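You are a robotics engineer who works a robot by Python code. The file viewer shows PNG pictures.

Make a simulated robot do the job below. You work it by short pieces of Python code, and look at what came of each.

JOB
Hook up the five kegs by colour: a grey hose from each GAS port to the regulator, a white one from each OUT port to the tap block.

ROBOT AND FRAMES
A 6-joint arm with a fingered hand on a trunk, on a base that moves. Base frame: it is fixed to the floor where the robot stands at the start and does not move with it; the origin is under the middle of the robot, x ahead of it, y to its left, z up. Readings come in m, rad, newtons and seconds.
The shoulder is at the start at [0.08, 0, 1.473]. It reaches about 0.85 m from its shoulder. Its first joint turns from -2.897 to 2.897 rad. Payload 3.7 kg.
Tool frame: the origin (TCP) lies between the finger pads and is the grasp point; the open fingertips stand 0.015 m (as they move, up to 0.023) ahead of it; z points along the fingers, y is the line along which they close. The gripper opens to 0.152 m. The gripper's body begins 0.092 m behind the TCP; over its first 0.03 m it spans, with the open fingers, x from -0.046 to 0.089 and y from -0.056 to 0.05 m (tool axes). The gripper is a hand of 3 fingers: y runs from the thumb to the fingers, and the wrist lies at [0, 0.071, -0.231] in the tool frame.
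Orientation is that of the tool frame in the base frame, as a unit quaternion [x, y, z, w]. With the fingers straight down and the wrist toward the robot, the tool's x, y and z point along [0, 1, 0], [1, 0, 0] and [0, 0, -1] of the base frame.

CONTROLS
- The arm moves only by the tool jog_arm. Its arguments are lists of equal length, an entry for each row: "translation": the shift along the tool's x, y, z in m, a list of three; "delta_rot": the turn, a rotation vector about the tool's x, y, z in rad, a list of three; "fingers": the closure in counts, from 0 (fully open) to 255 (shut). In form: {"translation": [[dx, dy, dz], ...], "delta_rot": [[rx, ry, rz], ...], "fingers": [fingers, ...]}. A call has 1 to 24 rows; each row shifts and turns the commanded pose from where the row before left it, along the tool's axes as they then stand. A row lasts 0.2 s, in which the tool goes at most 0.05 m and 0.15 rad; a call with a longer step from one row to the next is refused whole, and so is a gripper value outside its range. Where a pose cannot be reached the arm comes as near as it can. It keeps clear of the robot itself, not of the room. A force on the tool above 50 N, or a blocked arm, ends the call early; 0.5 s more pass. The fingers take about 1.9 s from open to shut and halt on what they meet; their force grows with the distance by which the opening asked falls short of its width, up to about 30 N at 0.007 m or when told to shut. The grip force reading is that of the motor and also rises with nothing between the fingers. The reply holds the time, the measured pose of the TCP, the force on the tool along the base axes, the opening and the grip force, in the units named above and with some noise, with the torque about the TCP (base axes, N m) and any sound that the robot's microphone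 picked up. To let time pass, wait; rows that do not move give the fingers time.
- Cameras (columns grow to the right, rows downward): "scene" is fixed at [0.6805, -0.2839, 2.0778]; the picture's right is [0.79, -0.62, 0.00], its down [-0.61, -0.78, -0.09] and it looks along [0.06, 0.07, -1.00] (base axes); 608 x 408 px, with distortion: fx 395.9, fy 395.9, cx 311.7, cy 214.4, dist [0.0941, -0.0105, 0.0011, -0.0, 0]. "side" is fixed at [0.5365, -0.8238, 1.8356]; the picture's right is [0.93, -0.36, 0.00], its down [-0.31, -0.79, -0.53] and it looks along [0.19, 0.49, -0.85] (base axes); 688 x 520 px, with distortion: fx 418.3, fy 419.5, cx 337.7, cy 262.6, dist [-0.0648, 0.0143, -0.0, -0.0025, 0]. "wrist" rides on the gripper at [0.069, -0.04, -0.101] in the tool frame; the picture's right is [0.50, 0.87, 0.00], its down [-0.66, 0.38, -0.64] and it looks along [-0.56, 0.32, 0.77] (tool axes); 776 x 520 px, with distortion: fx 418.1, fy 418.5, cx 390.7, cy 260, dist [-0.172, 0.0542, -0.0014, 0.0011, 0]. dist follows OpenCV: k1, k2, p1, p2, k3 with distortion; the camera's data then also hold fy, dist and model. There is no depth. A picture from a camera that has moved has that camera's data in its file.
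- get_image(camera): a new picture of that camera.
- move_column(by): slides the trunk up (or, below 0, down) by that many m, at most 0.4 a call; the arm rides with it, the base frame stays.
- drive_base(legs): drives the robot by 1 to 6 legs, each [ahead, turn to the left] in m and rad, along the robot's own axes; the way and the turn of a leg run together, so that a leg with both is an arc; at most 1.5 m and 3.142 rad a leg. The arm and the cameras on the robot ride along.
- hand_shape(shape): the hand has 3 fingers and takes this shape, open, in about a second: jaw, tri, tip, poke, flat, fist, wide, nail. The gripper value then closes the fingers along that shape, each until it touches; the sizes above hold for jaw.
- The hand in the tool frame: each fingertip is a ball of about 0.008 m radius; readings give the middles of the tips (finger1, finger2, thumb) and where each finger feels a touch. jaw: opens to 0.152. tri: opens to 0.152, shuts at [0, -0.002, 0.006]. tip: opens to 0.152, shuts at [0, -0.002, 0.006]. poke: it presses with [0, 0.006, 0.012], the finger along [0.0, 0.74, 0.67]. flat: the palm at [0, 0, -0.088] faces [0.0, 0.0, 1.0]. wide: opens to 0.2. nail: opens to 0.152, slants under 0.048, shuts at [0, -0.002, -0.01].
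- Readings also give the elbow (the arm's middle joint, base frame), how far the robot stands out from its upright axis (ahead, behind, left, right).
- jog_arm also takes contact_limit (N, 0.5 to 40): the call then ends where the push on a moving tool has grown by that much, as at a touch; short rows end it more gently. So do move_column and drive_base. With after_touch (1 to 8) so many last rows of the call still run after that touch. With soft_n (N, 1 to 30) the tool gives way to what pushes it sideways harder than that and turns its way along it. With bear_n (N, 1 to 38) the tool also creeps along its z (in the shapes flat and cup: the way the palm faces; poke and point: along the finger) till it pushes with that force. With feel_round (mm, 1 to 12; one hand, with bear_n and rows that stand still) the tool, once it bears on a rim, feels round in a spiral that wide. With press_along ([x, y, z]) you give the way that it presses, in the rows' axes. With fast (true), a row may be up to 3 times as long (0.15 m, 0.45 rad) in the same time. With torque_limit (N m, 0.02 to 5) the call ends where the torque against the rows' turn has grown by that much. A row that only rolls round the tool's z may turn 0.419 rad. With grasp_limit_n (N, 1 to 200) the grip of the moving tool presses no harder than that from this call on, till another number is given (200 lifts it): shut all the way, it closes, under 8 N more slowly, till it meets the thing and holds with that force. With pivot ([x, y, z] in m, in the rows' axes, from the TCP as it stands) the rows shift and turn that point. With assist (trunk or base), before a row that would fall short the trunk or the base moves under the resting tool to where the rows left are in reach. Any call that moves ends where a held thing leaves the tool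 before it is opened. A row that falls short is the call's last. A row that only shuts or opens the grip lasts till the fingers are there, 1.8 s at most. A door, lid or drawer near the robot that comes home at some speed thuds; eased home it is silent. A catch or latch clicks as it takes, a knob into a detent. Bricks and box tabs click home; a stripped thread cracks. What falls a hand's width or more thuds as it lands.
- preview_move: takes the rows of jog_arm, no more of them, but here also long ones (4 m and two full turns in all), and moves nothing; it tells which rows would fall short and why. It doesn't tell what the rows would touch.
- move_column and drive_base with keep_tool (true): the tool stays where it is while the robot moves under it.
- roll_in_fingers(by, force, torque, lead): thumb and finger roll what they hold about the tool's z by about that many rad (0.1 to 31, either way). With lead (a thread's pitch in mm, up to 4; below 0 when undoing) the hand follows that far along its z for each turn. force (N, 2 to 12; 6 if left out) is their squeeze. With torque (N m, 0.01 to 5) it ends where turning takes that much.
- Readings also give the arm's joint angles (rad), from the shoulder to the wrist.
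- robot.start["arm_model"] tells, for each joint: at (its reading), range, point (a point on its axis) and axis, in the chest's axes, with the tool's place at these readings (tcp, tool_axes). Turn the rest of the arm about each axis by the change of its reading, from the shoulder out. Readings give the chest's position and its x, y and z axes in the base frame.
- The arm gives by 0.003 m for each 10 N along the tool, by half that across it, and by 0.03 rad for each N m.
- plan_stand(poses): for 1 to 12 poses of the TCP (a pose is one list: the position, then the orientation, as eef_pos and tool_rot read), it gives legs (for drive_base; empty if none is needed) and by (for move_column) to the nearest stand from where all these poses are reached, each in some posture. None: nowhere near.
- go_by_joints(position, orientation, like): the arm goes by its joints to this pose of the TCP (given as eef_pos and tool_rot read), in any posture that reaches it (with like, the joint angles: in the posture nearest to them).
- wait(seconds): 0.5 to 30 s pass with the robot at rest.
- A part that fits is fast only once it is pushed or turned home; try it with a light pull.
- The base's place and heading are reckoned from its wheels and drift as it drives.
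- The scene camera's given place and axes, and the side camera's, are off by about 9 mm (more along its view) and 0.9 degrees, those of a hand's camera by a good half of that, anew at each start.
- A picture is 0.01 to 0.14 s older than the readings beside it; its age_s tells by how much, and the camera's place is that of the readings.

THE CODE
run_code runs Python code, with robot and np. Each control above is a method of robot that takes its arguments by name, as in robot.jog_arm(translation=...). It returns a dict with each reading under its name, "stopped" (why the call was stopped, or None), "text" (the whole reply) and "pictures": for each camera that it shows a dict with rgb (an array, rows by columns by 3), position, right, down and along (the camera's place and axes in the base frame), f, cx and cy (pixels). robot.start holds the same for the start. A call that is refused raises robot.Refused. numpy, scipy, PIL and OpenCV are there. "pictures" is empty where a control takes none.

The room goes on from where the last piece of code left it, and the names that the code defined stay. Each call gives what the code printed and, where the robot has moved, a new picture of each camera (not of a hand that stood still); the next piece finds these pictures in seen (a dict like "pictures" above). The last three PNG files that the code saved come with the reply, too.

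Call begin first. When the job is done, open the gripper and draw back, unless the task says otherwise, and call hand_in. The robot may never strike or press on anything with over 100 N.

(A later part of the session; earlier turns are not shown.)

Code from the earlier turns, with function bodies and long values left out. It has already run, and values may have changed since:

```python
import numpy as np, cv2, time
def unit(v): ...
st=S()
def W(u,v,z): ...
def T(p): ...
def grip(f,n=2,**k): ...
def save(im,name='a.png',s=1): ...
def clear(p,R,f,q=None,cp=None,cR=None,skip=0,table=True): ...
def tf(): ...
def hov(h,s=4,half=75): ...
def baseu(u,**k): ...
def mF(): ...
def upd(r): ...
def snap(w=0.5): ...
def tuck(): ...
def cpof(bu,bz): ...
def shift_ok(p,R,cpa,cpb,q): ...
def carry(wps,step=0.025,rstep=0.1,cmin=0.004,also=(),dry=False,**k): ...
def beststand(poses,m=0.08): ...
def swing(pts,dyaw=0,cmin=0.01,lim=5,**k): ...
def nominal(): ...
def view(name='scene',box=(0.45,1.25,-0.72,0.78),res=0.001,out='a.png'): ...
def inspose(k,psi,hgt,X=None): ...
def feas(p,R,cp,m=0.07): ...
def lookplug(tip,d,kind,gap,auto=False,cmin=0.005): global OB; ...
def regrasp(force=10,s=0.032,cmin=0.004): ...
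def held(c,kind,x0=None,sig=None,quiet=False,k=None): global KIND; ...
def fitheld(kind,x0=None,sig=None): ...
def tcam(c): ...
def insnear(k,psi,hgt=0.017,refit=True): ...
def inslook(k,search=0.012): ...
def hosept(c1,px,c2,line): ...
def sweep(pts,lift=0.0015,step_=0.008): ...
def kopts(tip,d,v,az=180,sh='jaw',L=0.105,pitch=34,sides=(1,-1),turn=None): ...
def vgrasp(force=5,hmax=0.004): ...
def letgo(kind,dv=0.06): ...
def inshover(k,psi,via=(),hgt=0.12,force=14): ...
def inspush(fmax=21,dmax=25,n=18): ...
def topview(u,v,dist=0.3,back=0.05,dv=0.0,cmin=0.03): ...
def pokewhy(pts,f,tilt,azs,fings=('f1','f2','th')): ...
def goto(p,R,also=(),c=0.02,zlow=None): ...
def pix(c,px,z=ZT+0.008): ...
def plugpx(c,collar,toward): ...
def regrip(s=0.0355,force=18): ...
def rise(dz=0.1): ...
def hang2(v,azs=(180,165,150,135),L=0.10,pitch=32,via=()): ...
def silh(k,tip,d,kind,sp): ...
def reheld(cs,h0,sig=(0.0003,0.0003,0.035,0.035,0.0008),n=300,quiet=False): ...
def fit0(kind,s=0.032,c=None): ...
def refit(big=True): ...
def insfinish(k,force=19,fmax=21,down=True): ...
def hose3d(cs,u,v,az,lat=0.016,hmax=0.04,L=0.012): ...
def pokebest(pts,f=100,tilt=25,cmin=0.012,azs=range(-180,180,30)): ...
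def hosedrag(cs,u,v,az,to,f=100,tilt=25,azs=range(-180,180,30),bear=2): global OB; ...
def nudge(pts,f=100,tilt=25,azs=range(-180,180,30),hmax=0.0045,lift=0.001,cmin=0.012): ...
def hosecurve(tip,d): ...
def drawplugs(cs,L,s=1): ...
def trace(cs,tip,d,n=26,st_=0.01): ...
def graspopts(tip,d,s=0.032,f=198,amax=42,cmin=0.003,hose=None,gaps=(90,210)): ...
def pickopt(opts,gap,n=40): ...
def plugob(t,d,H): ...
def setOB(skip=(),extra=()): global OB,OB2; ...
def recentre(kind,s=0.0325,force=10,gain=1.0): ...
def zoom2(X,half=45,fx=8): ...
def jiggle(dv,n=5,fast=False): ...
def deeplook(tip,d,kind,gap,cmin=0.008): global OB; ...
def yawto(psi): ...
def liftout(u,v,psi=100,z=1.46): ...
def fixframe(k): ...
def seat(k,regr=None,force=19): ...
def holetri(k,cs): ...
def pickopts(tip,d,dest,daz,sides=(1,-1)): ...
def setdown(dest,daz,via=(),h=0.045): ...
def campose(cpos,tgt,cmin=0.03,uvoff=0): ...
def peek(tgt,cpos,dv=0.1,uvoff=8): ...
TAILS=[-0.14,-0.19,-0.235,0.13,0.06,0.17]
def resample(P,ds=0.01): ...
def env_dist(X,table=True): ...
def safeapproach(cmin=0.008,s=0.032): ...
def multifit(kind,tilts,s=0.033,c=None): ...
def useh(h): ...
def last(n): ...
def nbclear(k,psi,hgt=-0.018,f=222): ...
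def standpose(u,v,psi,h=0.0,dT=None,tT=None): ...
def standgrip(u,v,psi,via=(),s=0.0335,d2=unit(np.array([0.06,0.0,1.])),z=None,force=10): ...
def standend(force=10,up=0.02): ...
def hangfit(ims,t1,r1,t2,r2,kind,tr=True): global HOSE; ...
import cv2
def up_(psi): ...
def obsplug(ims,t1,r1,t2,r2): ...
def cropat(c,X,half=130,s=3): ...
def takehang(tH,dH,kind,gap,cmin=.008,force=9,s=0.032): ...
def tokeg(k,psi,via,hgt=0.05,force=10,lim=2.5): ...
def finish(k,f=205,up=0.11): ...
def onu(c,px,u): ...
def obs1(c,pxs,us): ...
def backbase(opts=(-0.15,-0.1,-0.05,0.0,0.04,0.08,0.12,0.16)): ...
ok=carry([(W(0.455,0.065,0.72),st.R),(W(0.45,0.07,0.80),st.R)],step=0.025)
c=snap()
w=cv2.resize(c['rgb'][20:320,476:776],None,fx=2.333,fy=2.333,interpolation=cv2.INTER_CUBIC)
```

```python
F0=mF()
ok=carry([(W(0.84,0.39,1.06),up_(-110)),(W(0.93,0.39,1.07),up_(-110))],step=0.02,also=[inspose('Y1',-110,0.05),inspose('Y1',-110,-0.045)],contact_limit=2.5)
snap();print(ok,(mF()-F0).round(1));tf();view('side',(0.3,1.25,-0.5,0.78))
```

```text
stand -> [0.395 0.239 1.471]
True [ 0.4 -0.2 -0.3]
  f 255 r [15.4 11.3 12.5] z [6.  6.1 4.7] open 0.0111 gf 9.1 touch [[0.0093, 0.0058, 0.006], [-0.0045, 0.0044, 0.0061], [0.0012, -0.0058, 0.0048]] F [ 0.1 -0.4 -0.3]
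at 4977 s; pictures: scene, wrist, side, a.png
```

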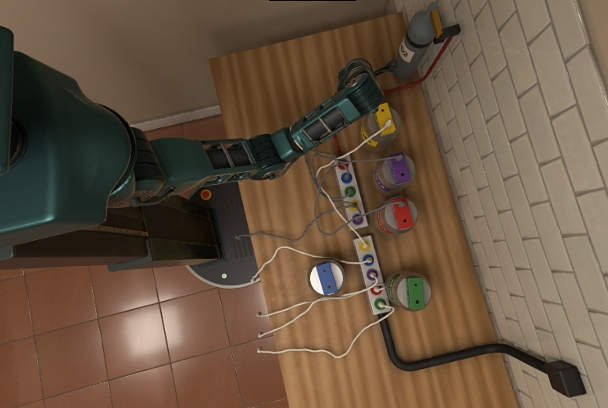

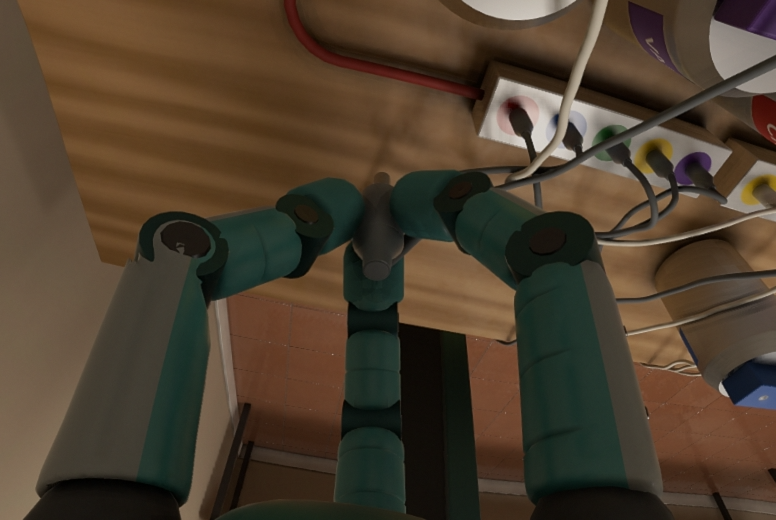

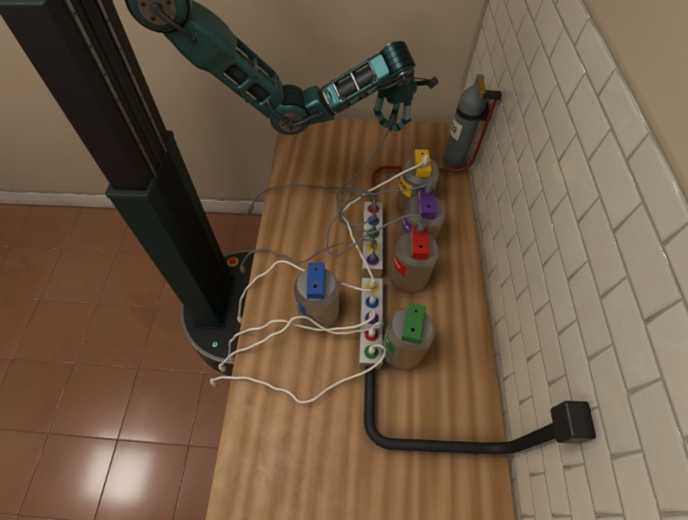

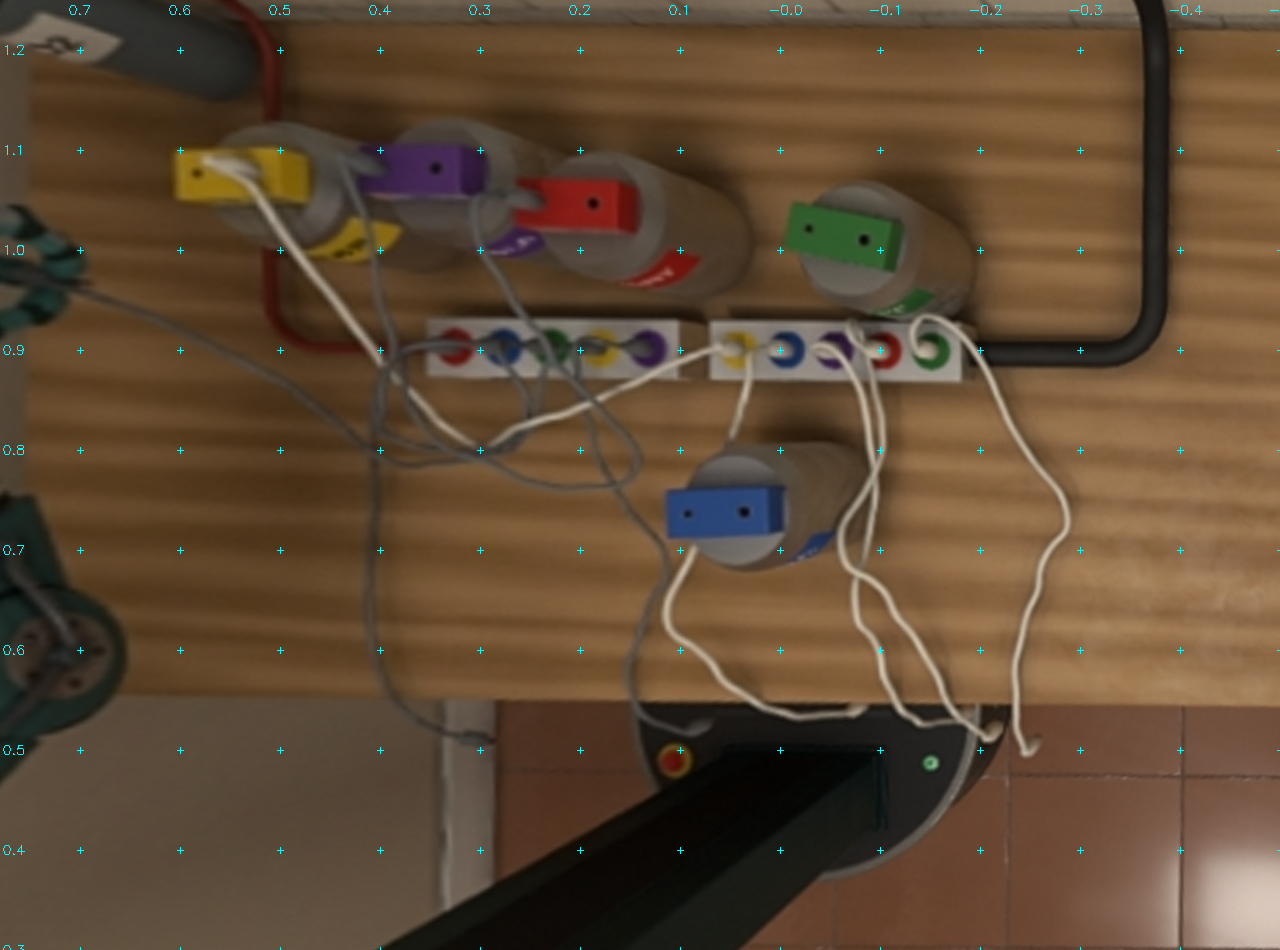

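```python
refit()
for psi in (-120,-110,-100): print(psi,nbclear('Y1',psi))
im=tokeg('Y1',-108,[])
if im is not None: save(im,'b.png')
view('side',(0.3,1.25,-0.5,0.78))
```

```text
reheld: sc 50.0 rms 0.51 n 109 pin 23 centre 2.4 0.9 tilt 1.8 0.1 s 31.8 moved [0. 0. 0.]
-120 [(np.float64(5.7), 'Y2'), (np.float64(92.8), 'P1')]
-110 [(np.float64(9.9), 'Y2'), (np.float64(99.0), 'P1')]
-100 [(np.float64(14.4), 'Y2'), (np.float64(106.3), 'P1')]
  stand -> [0.437 0.237 1.472]
carried True pull [ 0.1  0.4 -0.1] [1.03  0.38  1.062]
  f 255 r [16.7 11.3 12.5] z [5.9 6.1 4.7] open 0.0111 gf 9.4 touch [[0.0092, 0.0046, 0.0056], [-0.0037, 0.0048, 0.0059], [0.0009, -0.0058, 0.005]] F [-0.   0.1 -0.2]
reheld: sc 54.4 rms 0.57 n 107 pin 19 centre 2.9 0.8 tilt 0.9 -0.0 s 31.4 moved [-0. -0. -0.]
reheld: sc 52.9 rms 0.51 n 108 pin 21 centre 2.9 0.8 tilt 0.7 -0.1 s 31.5 moved [-0.1 -0.1  0.1]
hole q 0.76 off nominal [-0.  -6.9  0. ] tip-hole [-0.5  7.4 28.5]
reheld: sc 51.3 rms 0.52 n 108 pin 21 centre 3.0 0.8 tilt 0.2 -0.3 s 31.4 moved [-0.2 -0.1 -0. ]
hole q 0.77 off nominal [-0.5 -7.6  0. ] tip-hole [ 0.5  0.8 16.7]
at 4992 s; pictures: scene, wrist, side, b.png, a.png
```

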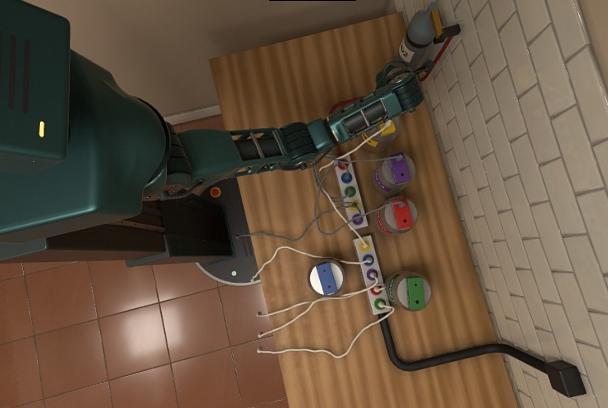

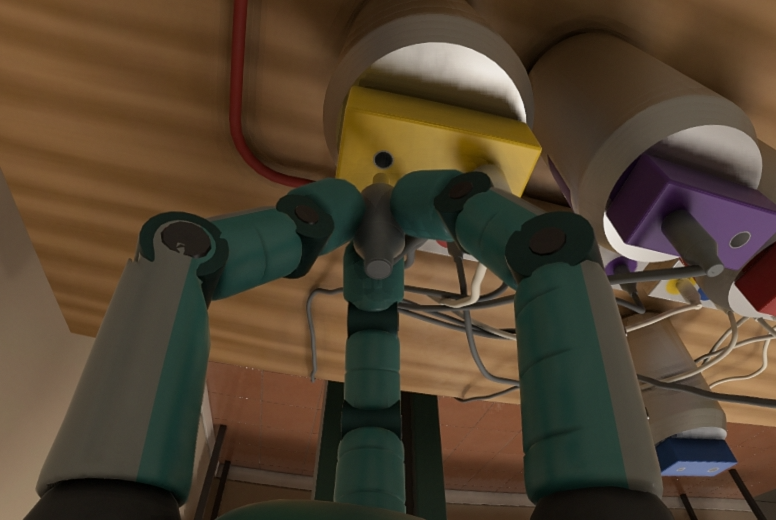

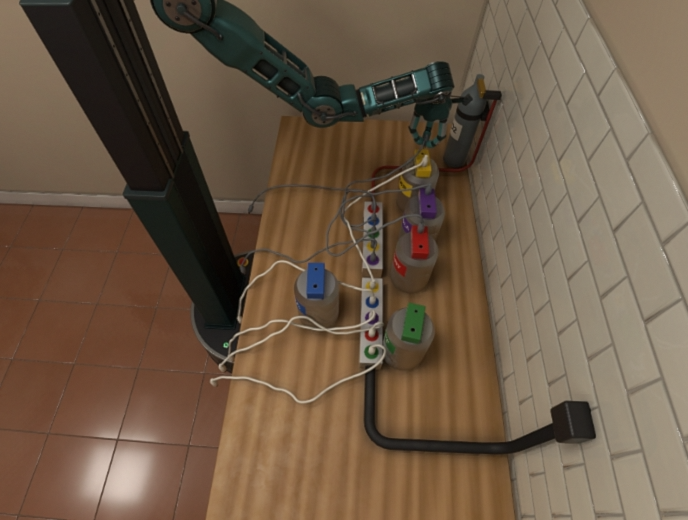

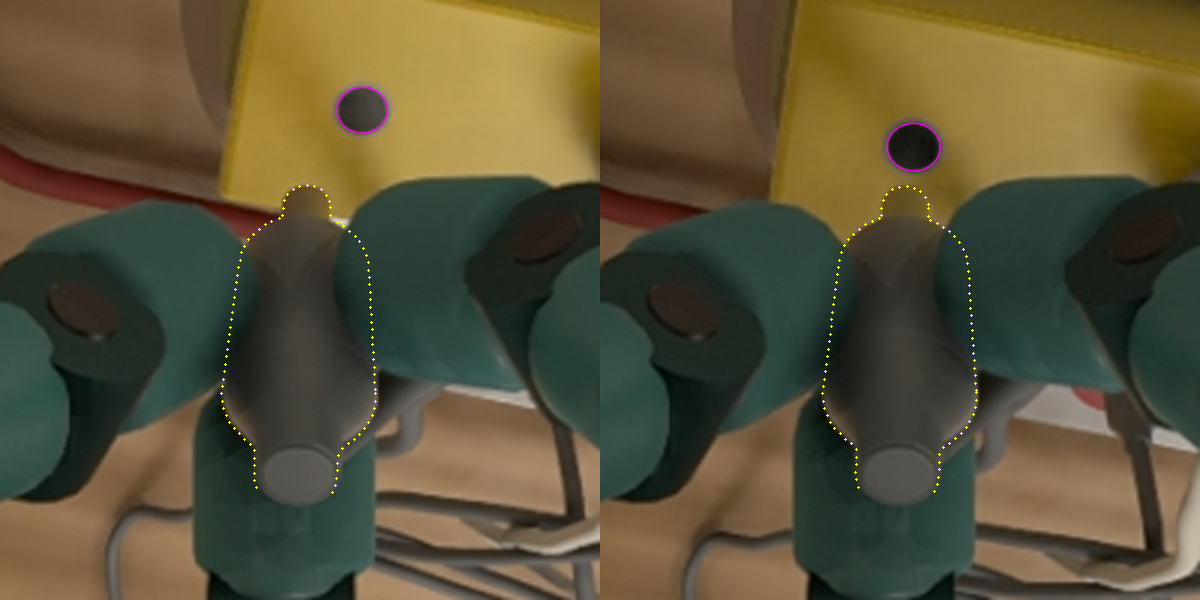

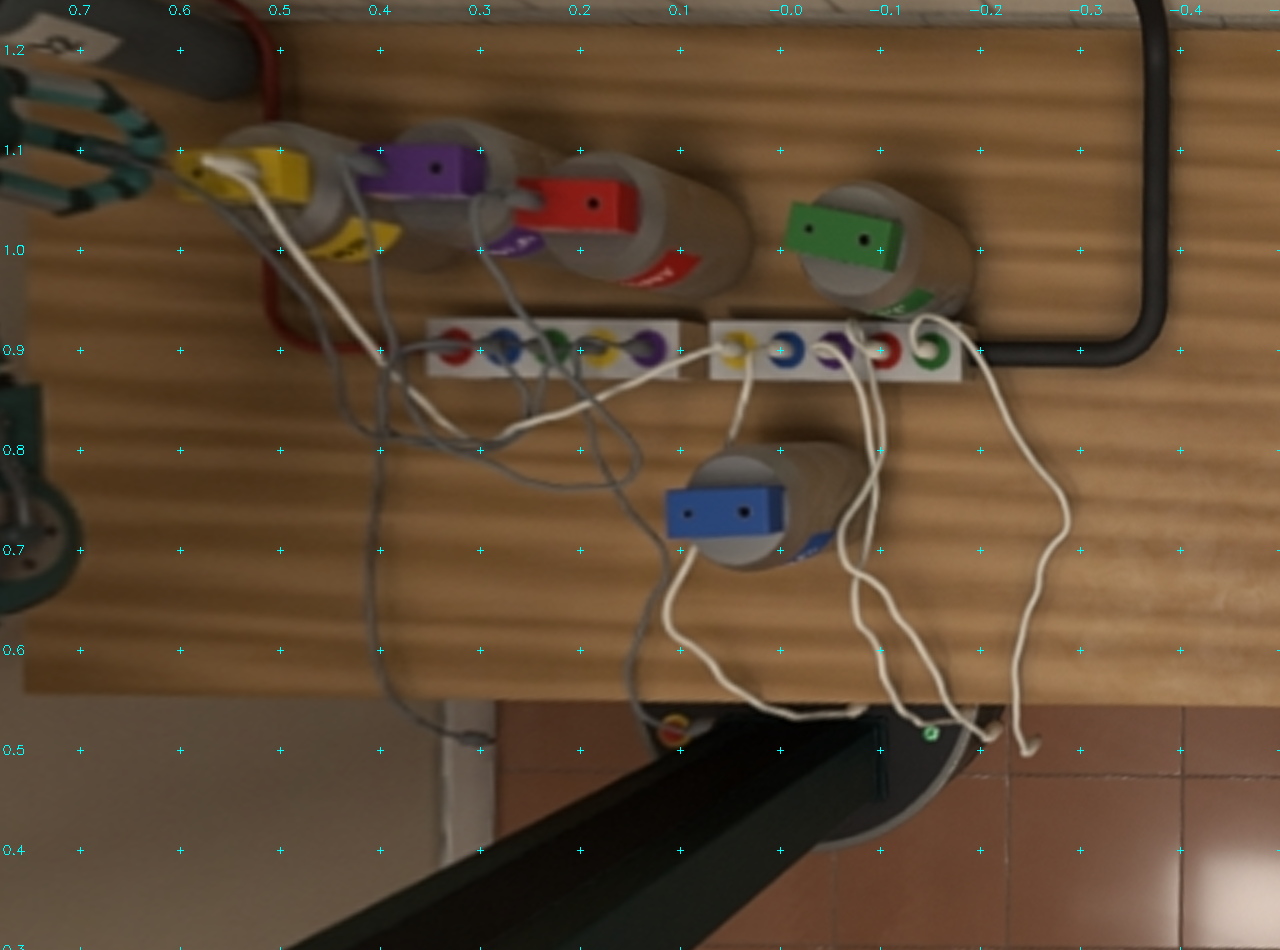

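```python
ok=finish('Y1',f=212)
view('side',(0.3,1.25,-0.5,0.78))
```

```text
left [0.8 0.2 0.1]
STOPPED: stopped in row 9: the force on the tool changed by as much as was asked; th
tip-hole [-0.4 -0.3 -6.1] F [0.1 0.2 0.1] touch [[9.7, 5.1, 6.1], [-3.7, 3.8, 5.8], [1.2, -6.2, 4.5]]
6.4:2(0) 7.5:4(0) 8.3:5(0) 10.0:4(0) 11.4:4(0)
tip-hole [ -0.3  -0.5 -10.9] F [-0.2 -0.4  4.5] touch [[9.7, 5.1, 5.9], [-4.2, 4.1, 6.2], [1.4, -5.8, 4.7]]
  unload depth 11.2 F [ 0.3 -0.1  1.3]
tip-hole [  0.   -0.3 -11.6] F [-0.8  0.5 -0. ] touch [[6.3, 2.9, 6.0], [-5.6, 3.1, 5.5], [1.4, -8.5, 6.3]]
  >> heard: snap
11.2:0(0) 11.5:2(1) 11.8:6(0) 11.9:8(1) 11.9:9(1) 13.3:10(1) 13.4:12(1) 14.3:13(2) 14.5:14(2) 18.6:12(1) 18.8:13(2) 19.0:16(2)
tip-hole [ -0.4  -0.6 -18.8] F [-1.4  1.1 15.6] touch [[5.9, 3.2, 4.8], [-6.1, 2.6, 5.9], [0.9, -8.6, 6.9]]
seated True
  unload depth 18.9 F [ 0.4 -0.3  0.4]
  unload depth 17.3 F [-0.3  0.3 -2.8]
  unload depth 16.8 F [ 0.8  0.8 -1. ]
pull test ok ['P1', 'R1', 'Rblue', 'Rgreen', 'Rpurple', 'Rred', 'Ryellow', 'Tblue', 'Tgreen', 'Tpurple', 'Tred', 'Tyellow', 'Y1', 'Y2']
at 5047 s; pictures: scene, wrist, side, a.png
```

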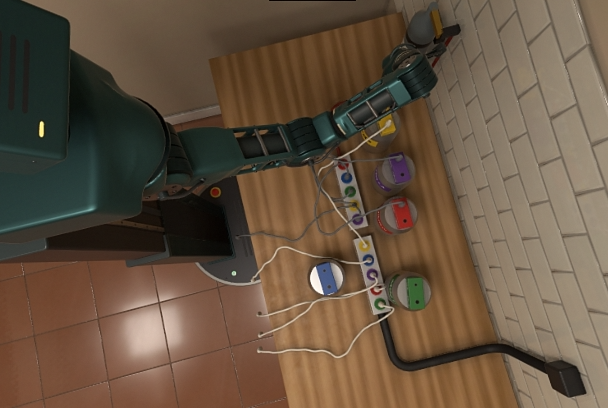

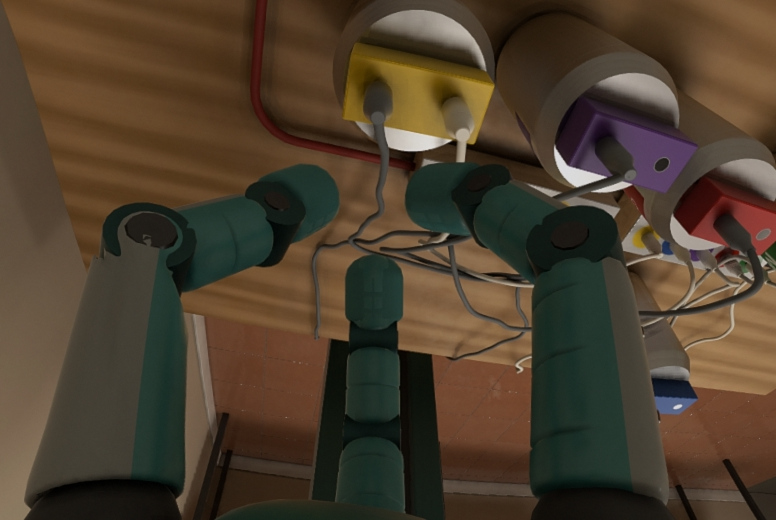

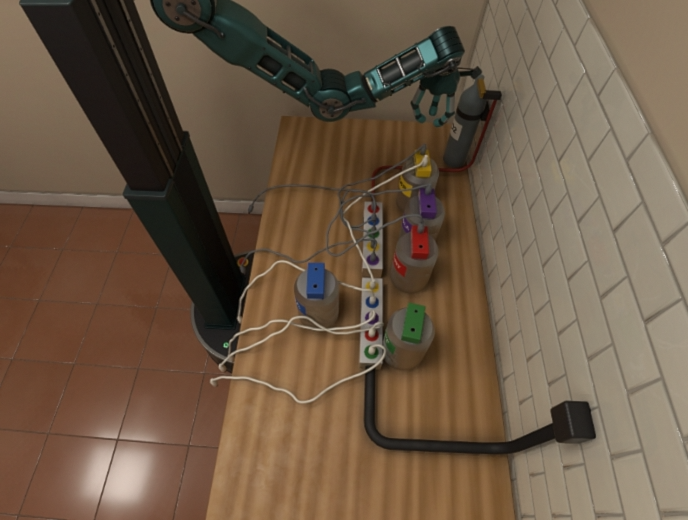

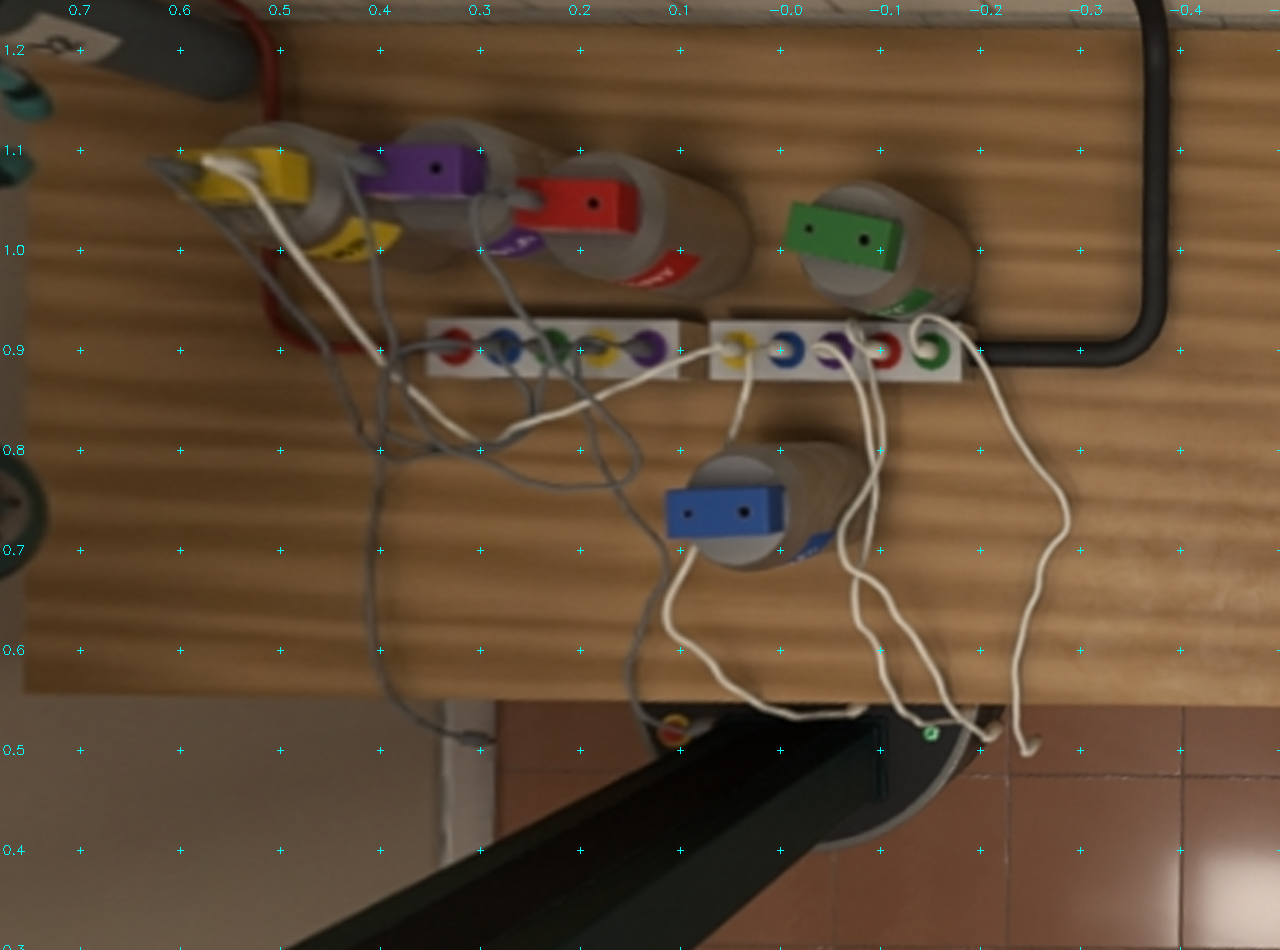

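```python
def portopts(ks):
    sv=(st.dT.copy(),st.tT.copy())
    st.dT=unit(np.array([0,-0.1,1.]));st.tT=np.array([0,0,0.005])+0.033*st.dT
    for k in ks:
        out=[]
        for psi in range(-180,180,15):
            p,R=inspose(k,psi,-0.016);cl=clear(p,R,222,skip=1)[0]
            if cl<0.004: continue
            b=beststand([inspose(k,psi,-0.03),inspose(k,psi,0.06)],0.06)
            nb=nbclear(k,psi)
            if b is not None and b[0]>0.05: out.append((psi,int(nb[0][0]) if nb else 99))
        print(k,out)
    st.dT,st.tT=sv
portopts(['G1','G2','R2','P2','B1','B2'])
TAILS[:]=[-0.14,-0.19,-0.235,0.01,0.16,0.39];setOB()
rise(0.06);grip(0,3);tuck();baseu(0.0)
ims=list(peek(W(0.50,0.15,0.69),W(0.26,0.10,0.82)))
save(np.hstack([c['rgb'] for c in ims]),'a.png');print([T(c['position']).round(3) for c in ims],T(st.cp))
```

```text
G1 [(-180, 131), (-165, 129), (-150, 127), (-135, 126), (45, 126), (60, 129), (75, 129), (90, 127), (105, 126), (120, 125), (165, 129)]
G2 [(-180, 128), (-165, 127), (-150, 125), (-135, 124), (45, 124), (60, 126), (75, 127), (90, 125), (105, 124), (120, 123), (150, 124), (165, 126)]
R2 [(-180, 6), (-165, 13), (-150, 20), (-135, 12), (-120, 4), (-105, -3), (75, 16), (90, 21), (105, 14), (120, 7), (135, 2)]
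P2 [(-165, 12), (-150, 19), (-135, 13), (-120, 5), (-105, -2), (90, 22), (105, 15), (120, 8), (135, 2), (150, -1)]
B1 [(-180, 99), (-165, 99), (-150, 99), (-135, 99), (-120, 99), (60, 99), (75, 99), (90, 99), (105, 99), (120, 99), (135, 99), (150, 99), (165, 99)]
B2 [(-180, 99), (-165, 99), (-150, 99), (-135, 99), (-120, 99), (60, 99), (75, 99), (90, 99), (105, 99), (120, 99), (135, 99), (150, 99), (165, 99)]
[array([0.26 , 0.1  , 0.818]), array([0.261, 0.2  , 0.821])] [0.0077 0.2577 1.4712]
at 5067 s; pictures: scene, wrist, side, a.png
```

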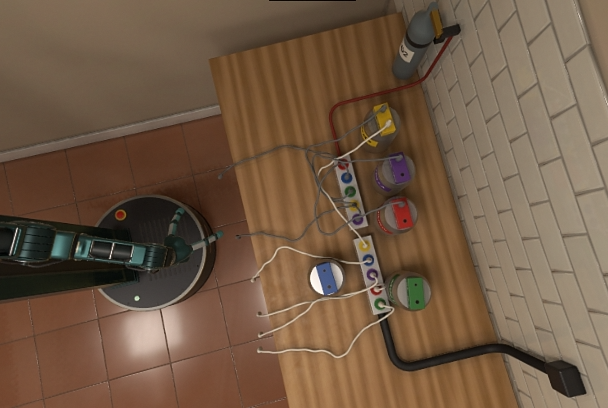

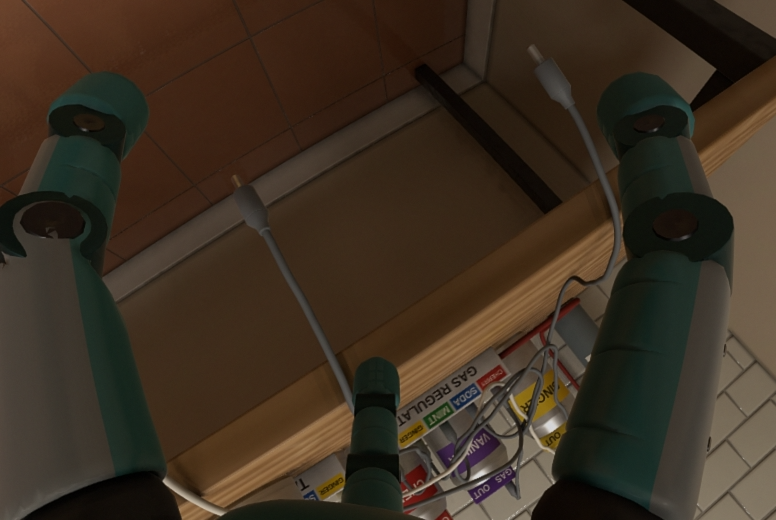

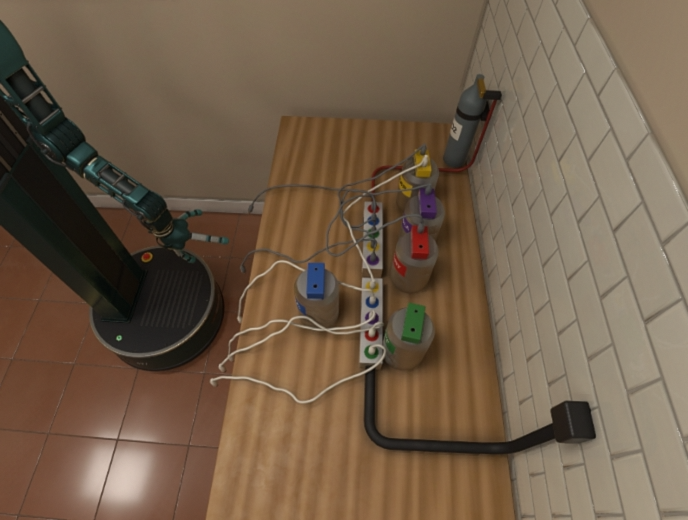

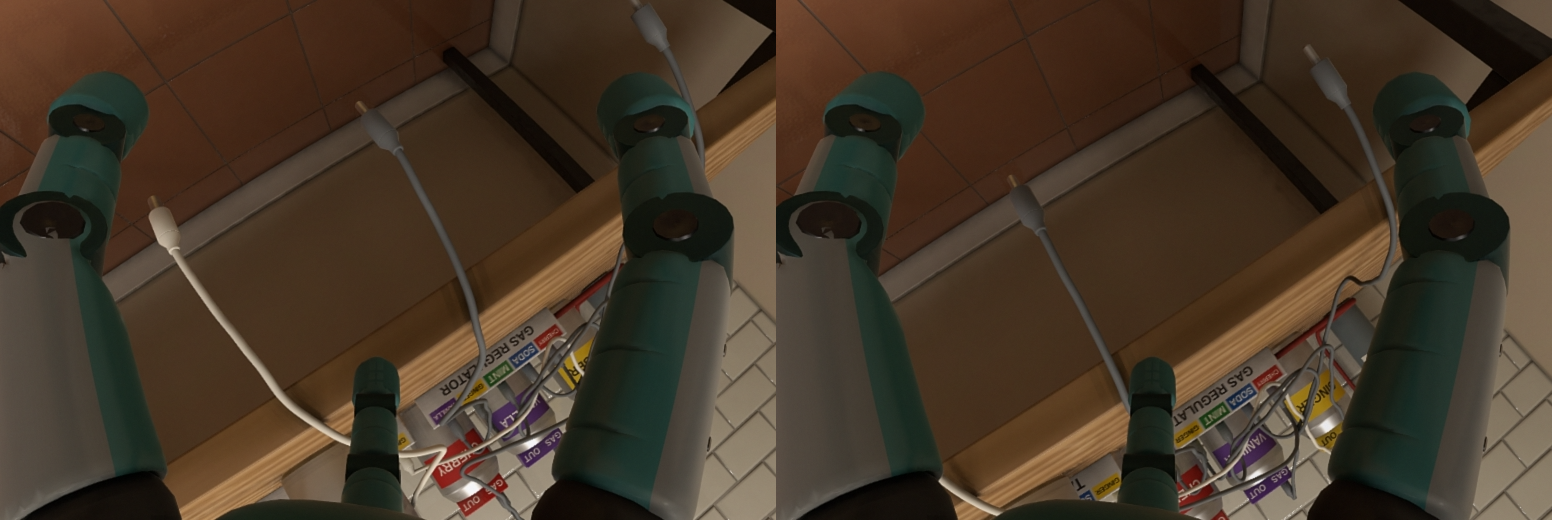

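```python
TAILS[:]=[-0.14,-0.19,-0.235,0.01,0.39];setOB()
tH,dH=hangfit(ims,(359,103),(398,150),(235,177),(265,232),'g')
G=graspopts(tH,dH,cmin=.008)
for gap in (90,210): pickopt(G,gap)
ok=takehang(tH,dH,'g',90)
```

```text
tri [0.486 0.171 0.62 ] 0.0006 0.0008 len 0.051
fit score 0.72 rms 0.27 n 133 tip [0.4877 0.17   0.619 ] az -50.3 el -89.0 moved [ 1.2 -1.1 -1.1]
gap 90 a 7 ro 0 gapaz -11 clr 19.2 other 108.9 stand [0.2  0.25 1.42] q [ 0.2   0.22  0.6  -0.11 -1.45  0.06]
gap 210 a 7 ro 0 gapaz -11 clr 19.2 other 108.9 stand [0.16 0.25 1.42] q [-0.11  0.04  0.77 -1.1  -0.94 -1.07]
gap 90 a 7 ro 0 gapaz -11 clr 19.2 other 108.9 stand [0.2  0.25 1.42] q [ 0.2   0.21  0.6  -0.11 -1.45  0.06]
  stand -> [0.195 0.254 1.42 ]
fit score 0.36 rms 0.48 n 181 tip [0.4841 0.1721 0.6194] az -49.9 el -87.1 moved [-3.5  2.1  0.3]
direct clearance 17.7
a 7 ro 0 clr 23.5
  f 255 r [15.3 13.8 12.9] z [4.7 5.2 5.5] open 0.0132 gf 5.0 touch [[0.0086, 0.0044, 0.0068], [-0.0072, 0.0041, 0.0045], [0.0007, -0.0058, 0.0059]] F [ 0.  -0.   0.1]
cage centre [0.5 2. ] R 8.1 gaps [110. 150.  99.] gf 9.4
grasp True
reheld: sc 51.7 rms 0.61 n 124 pin 28 centre 0.3 1.0 tilt 6.2 -4.2 s 32.3 moved [ 0. -0. -0.]
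  f 255 r [14.9 13.8 11.8] z [3.8 5.2 4.8] open 0.0132 gf 8.8 touch [[0.0092, 0.0036, 0.0062], [-0.0066, 0.004, 0.005], [0.0002, -0.0062, 0.0061]] F [ 0.4 -0.  -0. ]
at 5097 s; pictures: scene, wrist, side, a.png, b.png
```

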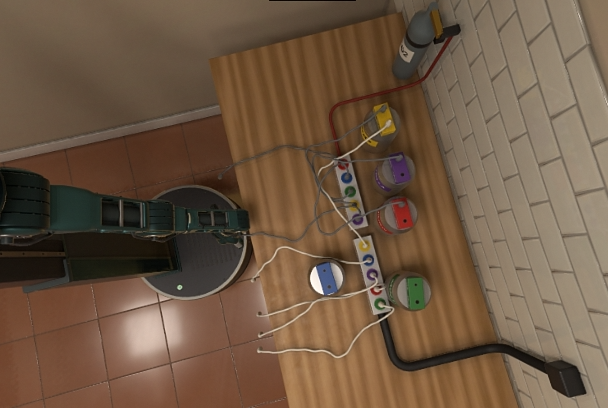

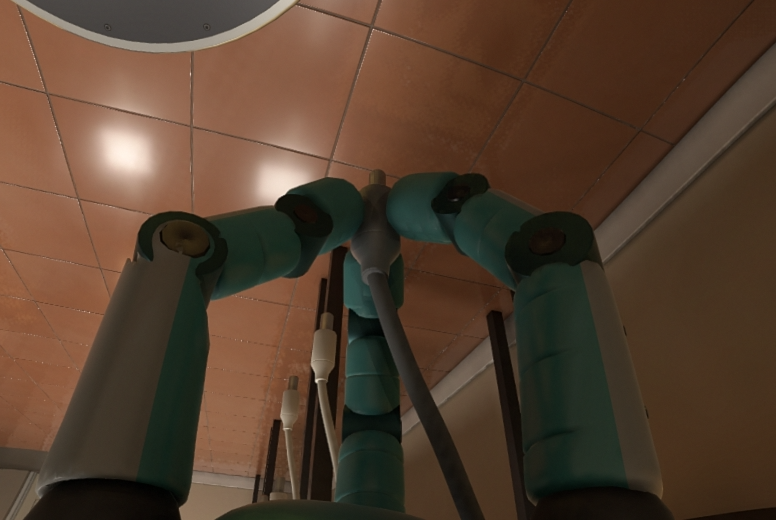

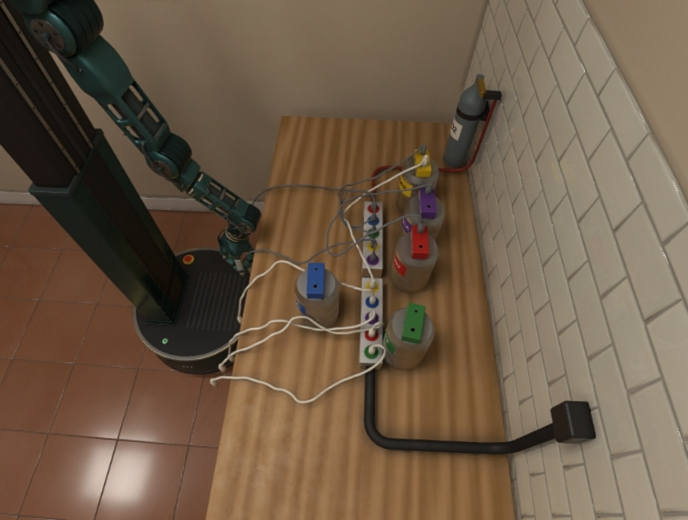

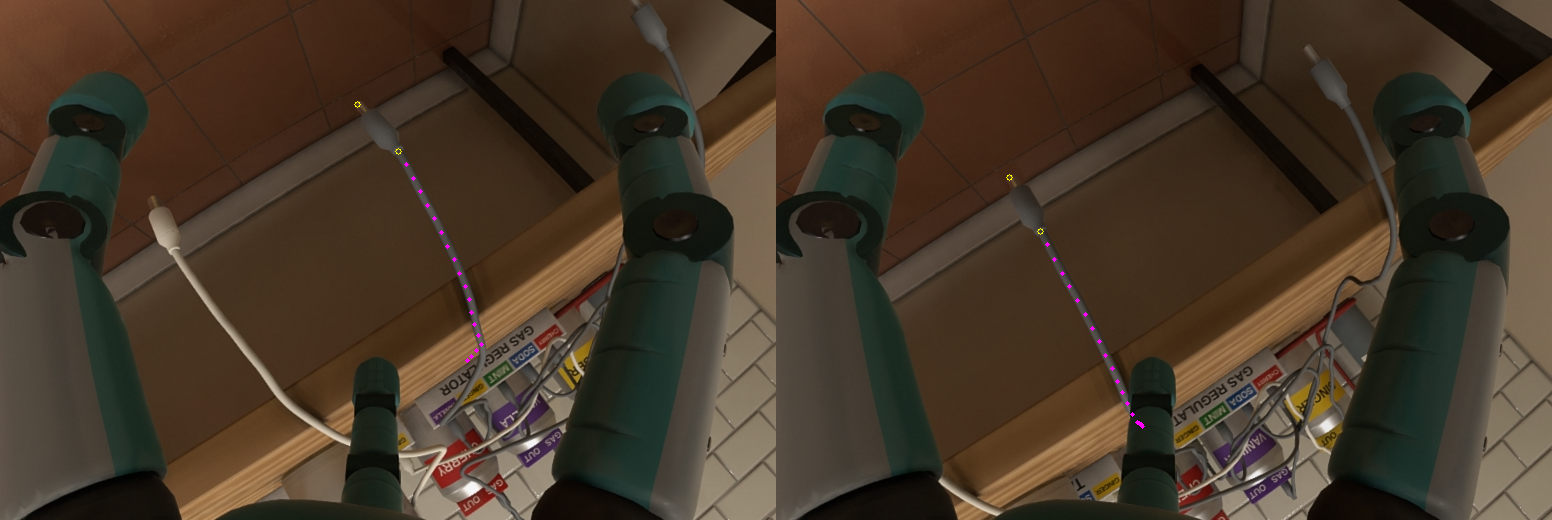

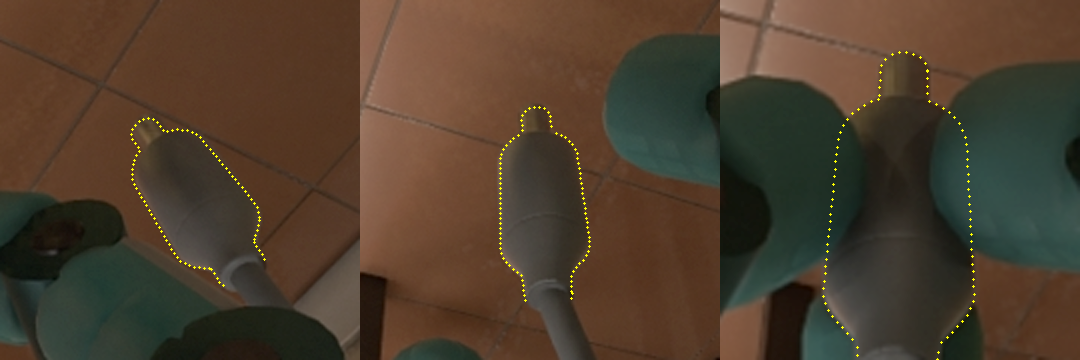

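```python
HOSE=None
ok=carry([(W(0.465,0.17,0.70),st.R),(W(0.46,0.17,0.80),st.R)],step=0.025);print(ok)
backbase()
swing([W(0.49,0.17,0.88),W(0.63,0.15,0.98),W(0.75,0.11,1.06)],dyaw=yawto(105),lim=3)
tf();snap();refit();save(hov(st.h),'b.png');view('side',(0.3,1.25,-0.5,0.78))
```

```text
stand -> [0.162 0.253 1.472]
True
base [0.041 0.258 1.472]
swing end [0.751 0.11  1.06 ] tilt 8.0 q [ 0.14  0.94  0.7  -0.55 -1.16 -1.82] F [ 0.9 -1.1 -0.5]
  f 255 r [14.9 13.8 11.8] z [3.8 5.2 4.8] open 0.0132 gf 9.3 touch [[0.0078, 0.0034, 0.0065], [-0.0062, 0.0057, 0.0053], [-0.0001, -0.006, 0.0058]] F [ 0.9 -1.1 -0.5]
reheld: sc 55.0 rms 0.58 n 91 pin 24 centre 0.6 1.3 tilt 6.0 -4.7 s 32.1 moved [-0. -0. -0.]
at 5124 s; pictures: scene, wrist, side, b.png, a.png
```

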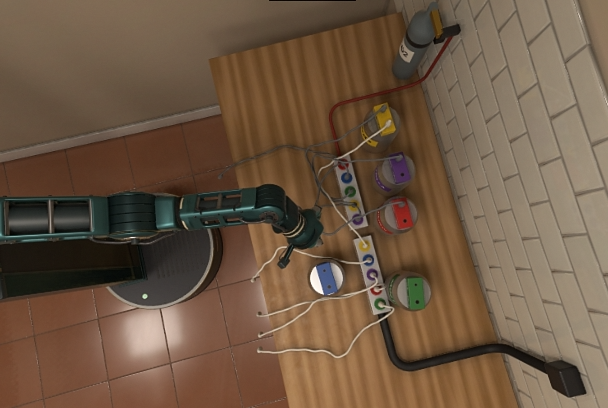

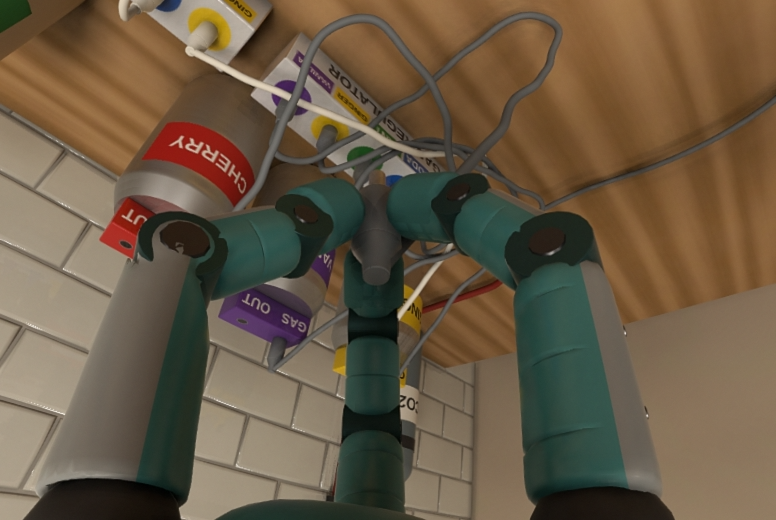

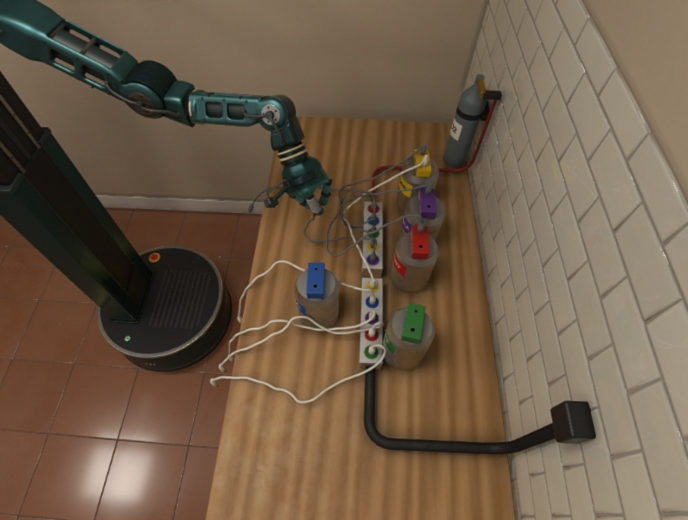

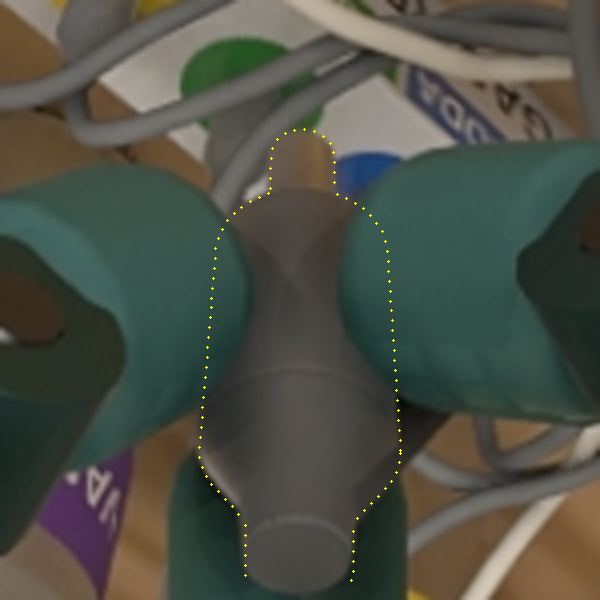

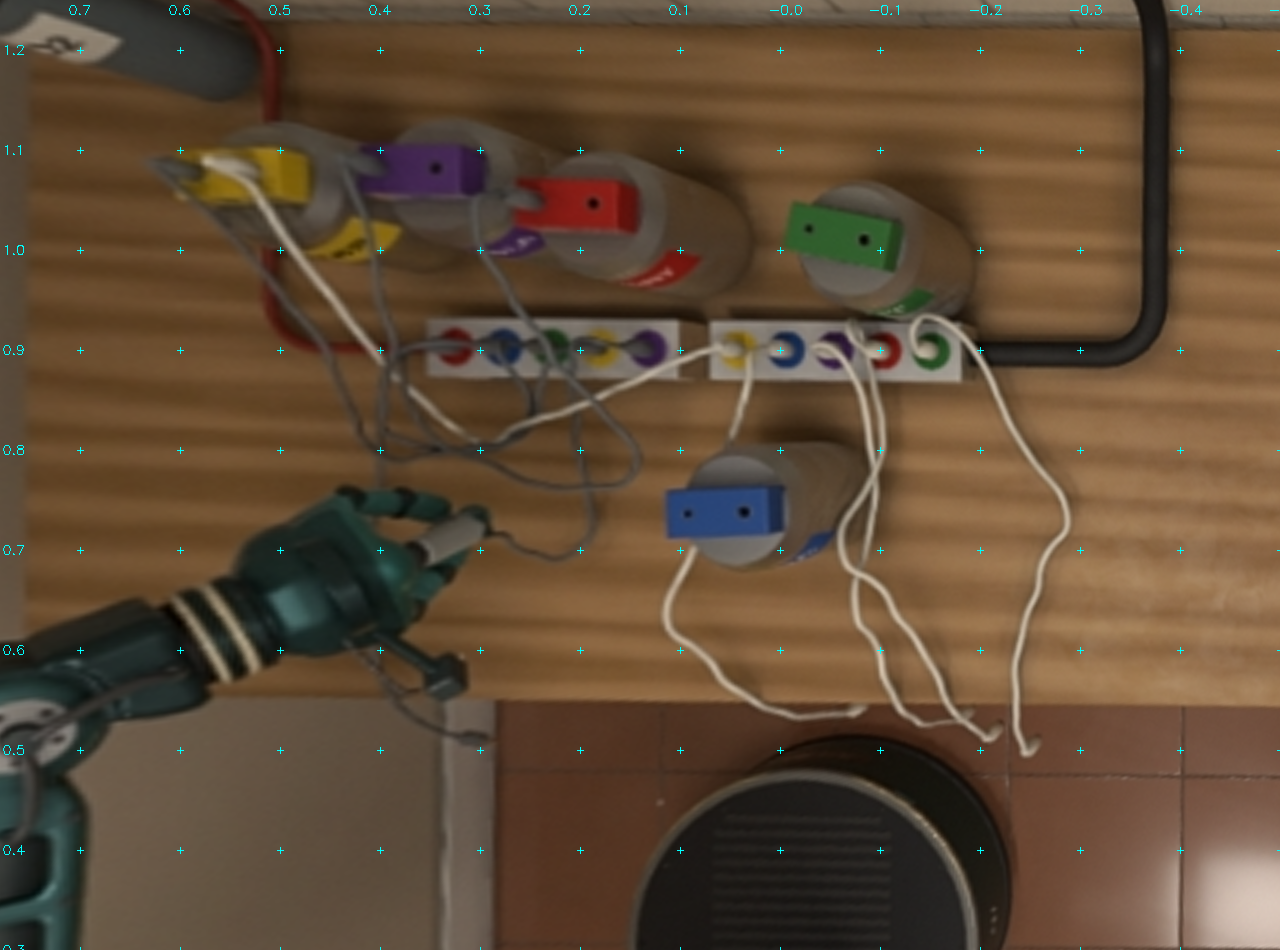

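```python
im=tokeg('G1',112,[(W(0.83,0.04,1.07),up_(110)),(W(0.91,-0.04,1.075),up_(112))])
if im is not None: save(im,'b.png')
view('side',(0.3,1.25,-0.5,0.78))
```

```text
stand -> [0.395 0.244 1.472]
  stand -> [0.468 0.241 1.472]
carried True pull [-0.1  0.6  0.3] [ 0.986 -0.122  1.06 ]
  f 255 r [14.9 13.8 11.8] z [3.8 5.2 4.8] open 0.0132 gf 9.0 touch [[0.0079, 0.0041, 0.0057], [-0.007, 0.0046, 0.0053], [-0.0002, -0.0059, 0.0061]] F [-0.1  0.4 -0.1]
reheld: sc 48.9 rms 0.53 n 93 pin 25 centre 0.3 1.1 tilt 4.5 -3.2 s 33.0 moved [ 0.1 -0.1 -0.1]
reheld: sc 49.6 rms 0.54 n 100 pin 24 centre 0.4 1.0 tilt 3.9 -2.7 s 33.1 moved [-0.3  0.2  0.2]
hole q 0.66 off nominal [-12.7  -0.3   0. ] tip-hole [12.1  0.7 28.3]
reheld: sc 51.6 rms 0.58 n 103 pin 24 centre 0.5 1.0 tilt 3.9 -2.5 s 33.1 moved [ 0.1  0.1 -0. ]
hole q 0.71 off nominal [-12.6   0.9   0. ] tip-hole [ 0.2  0.3 17.4]
at 5154 s; pictures: scene, wrist, side, b.png, a.png
```

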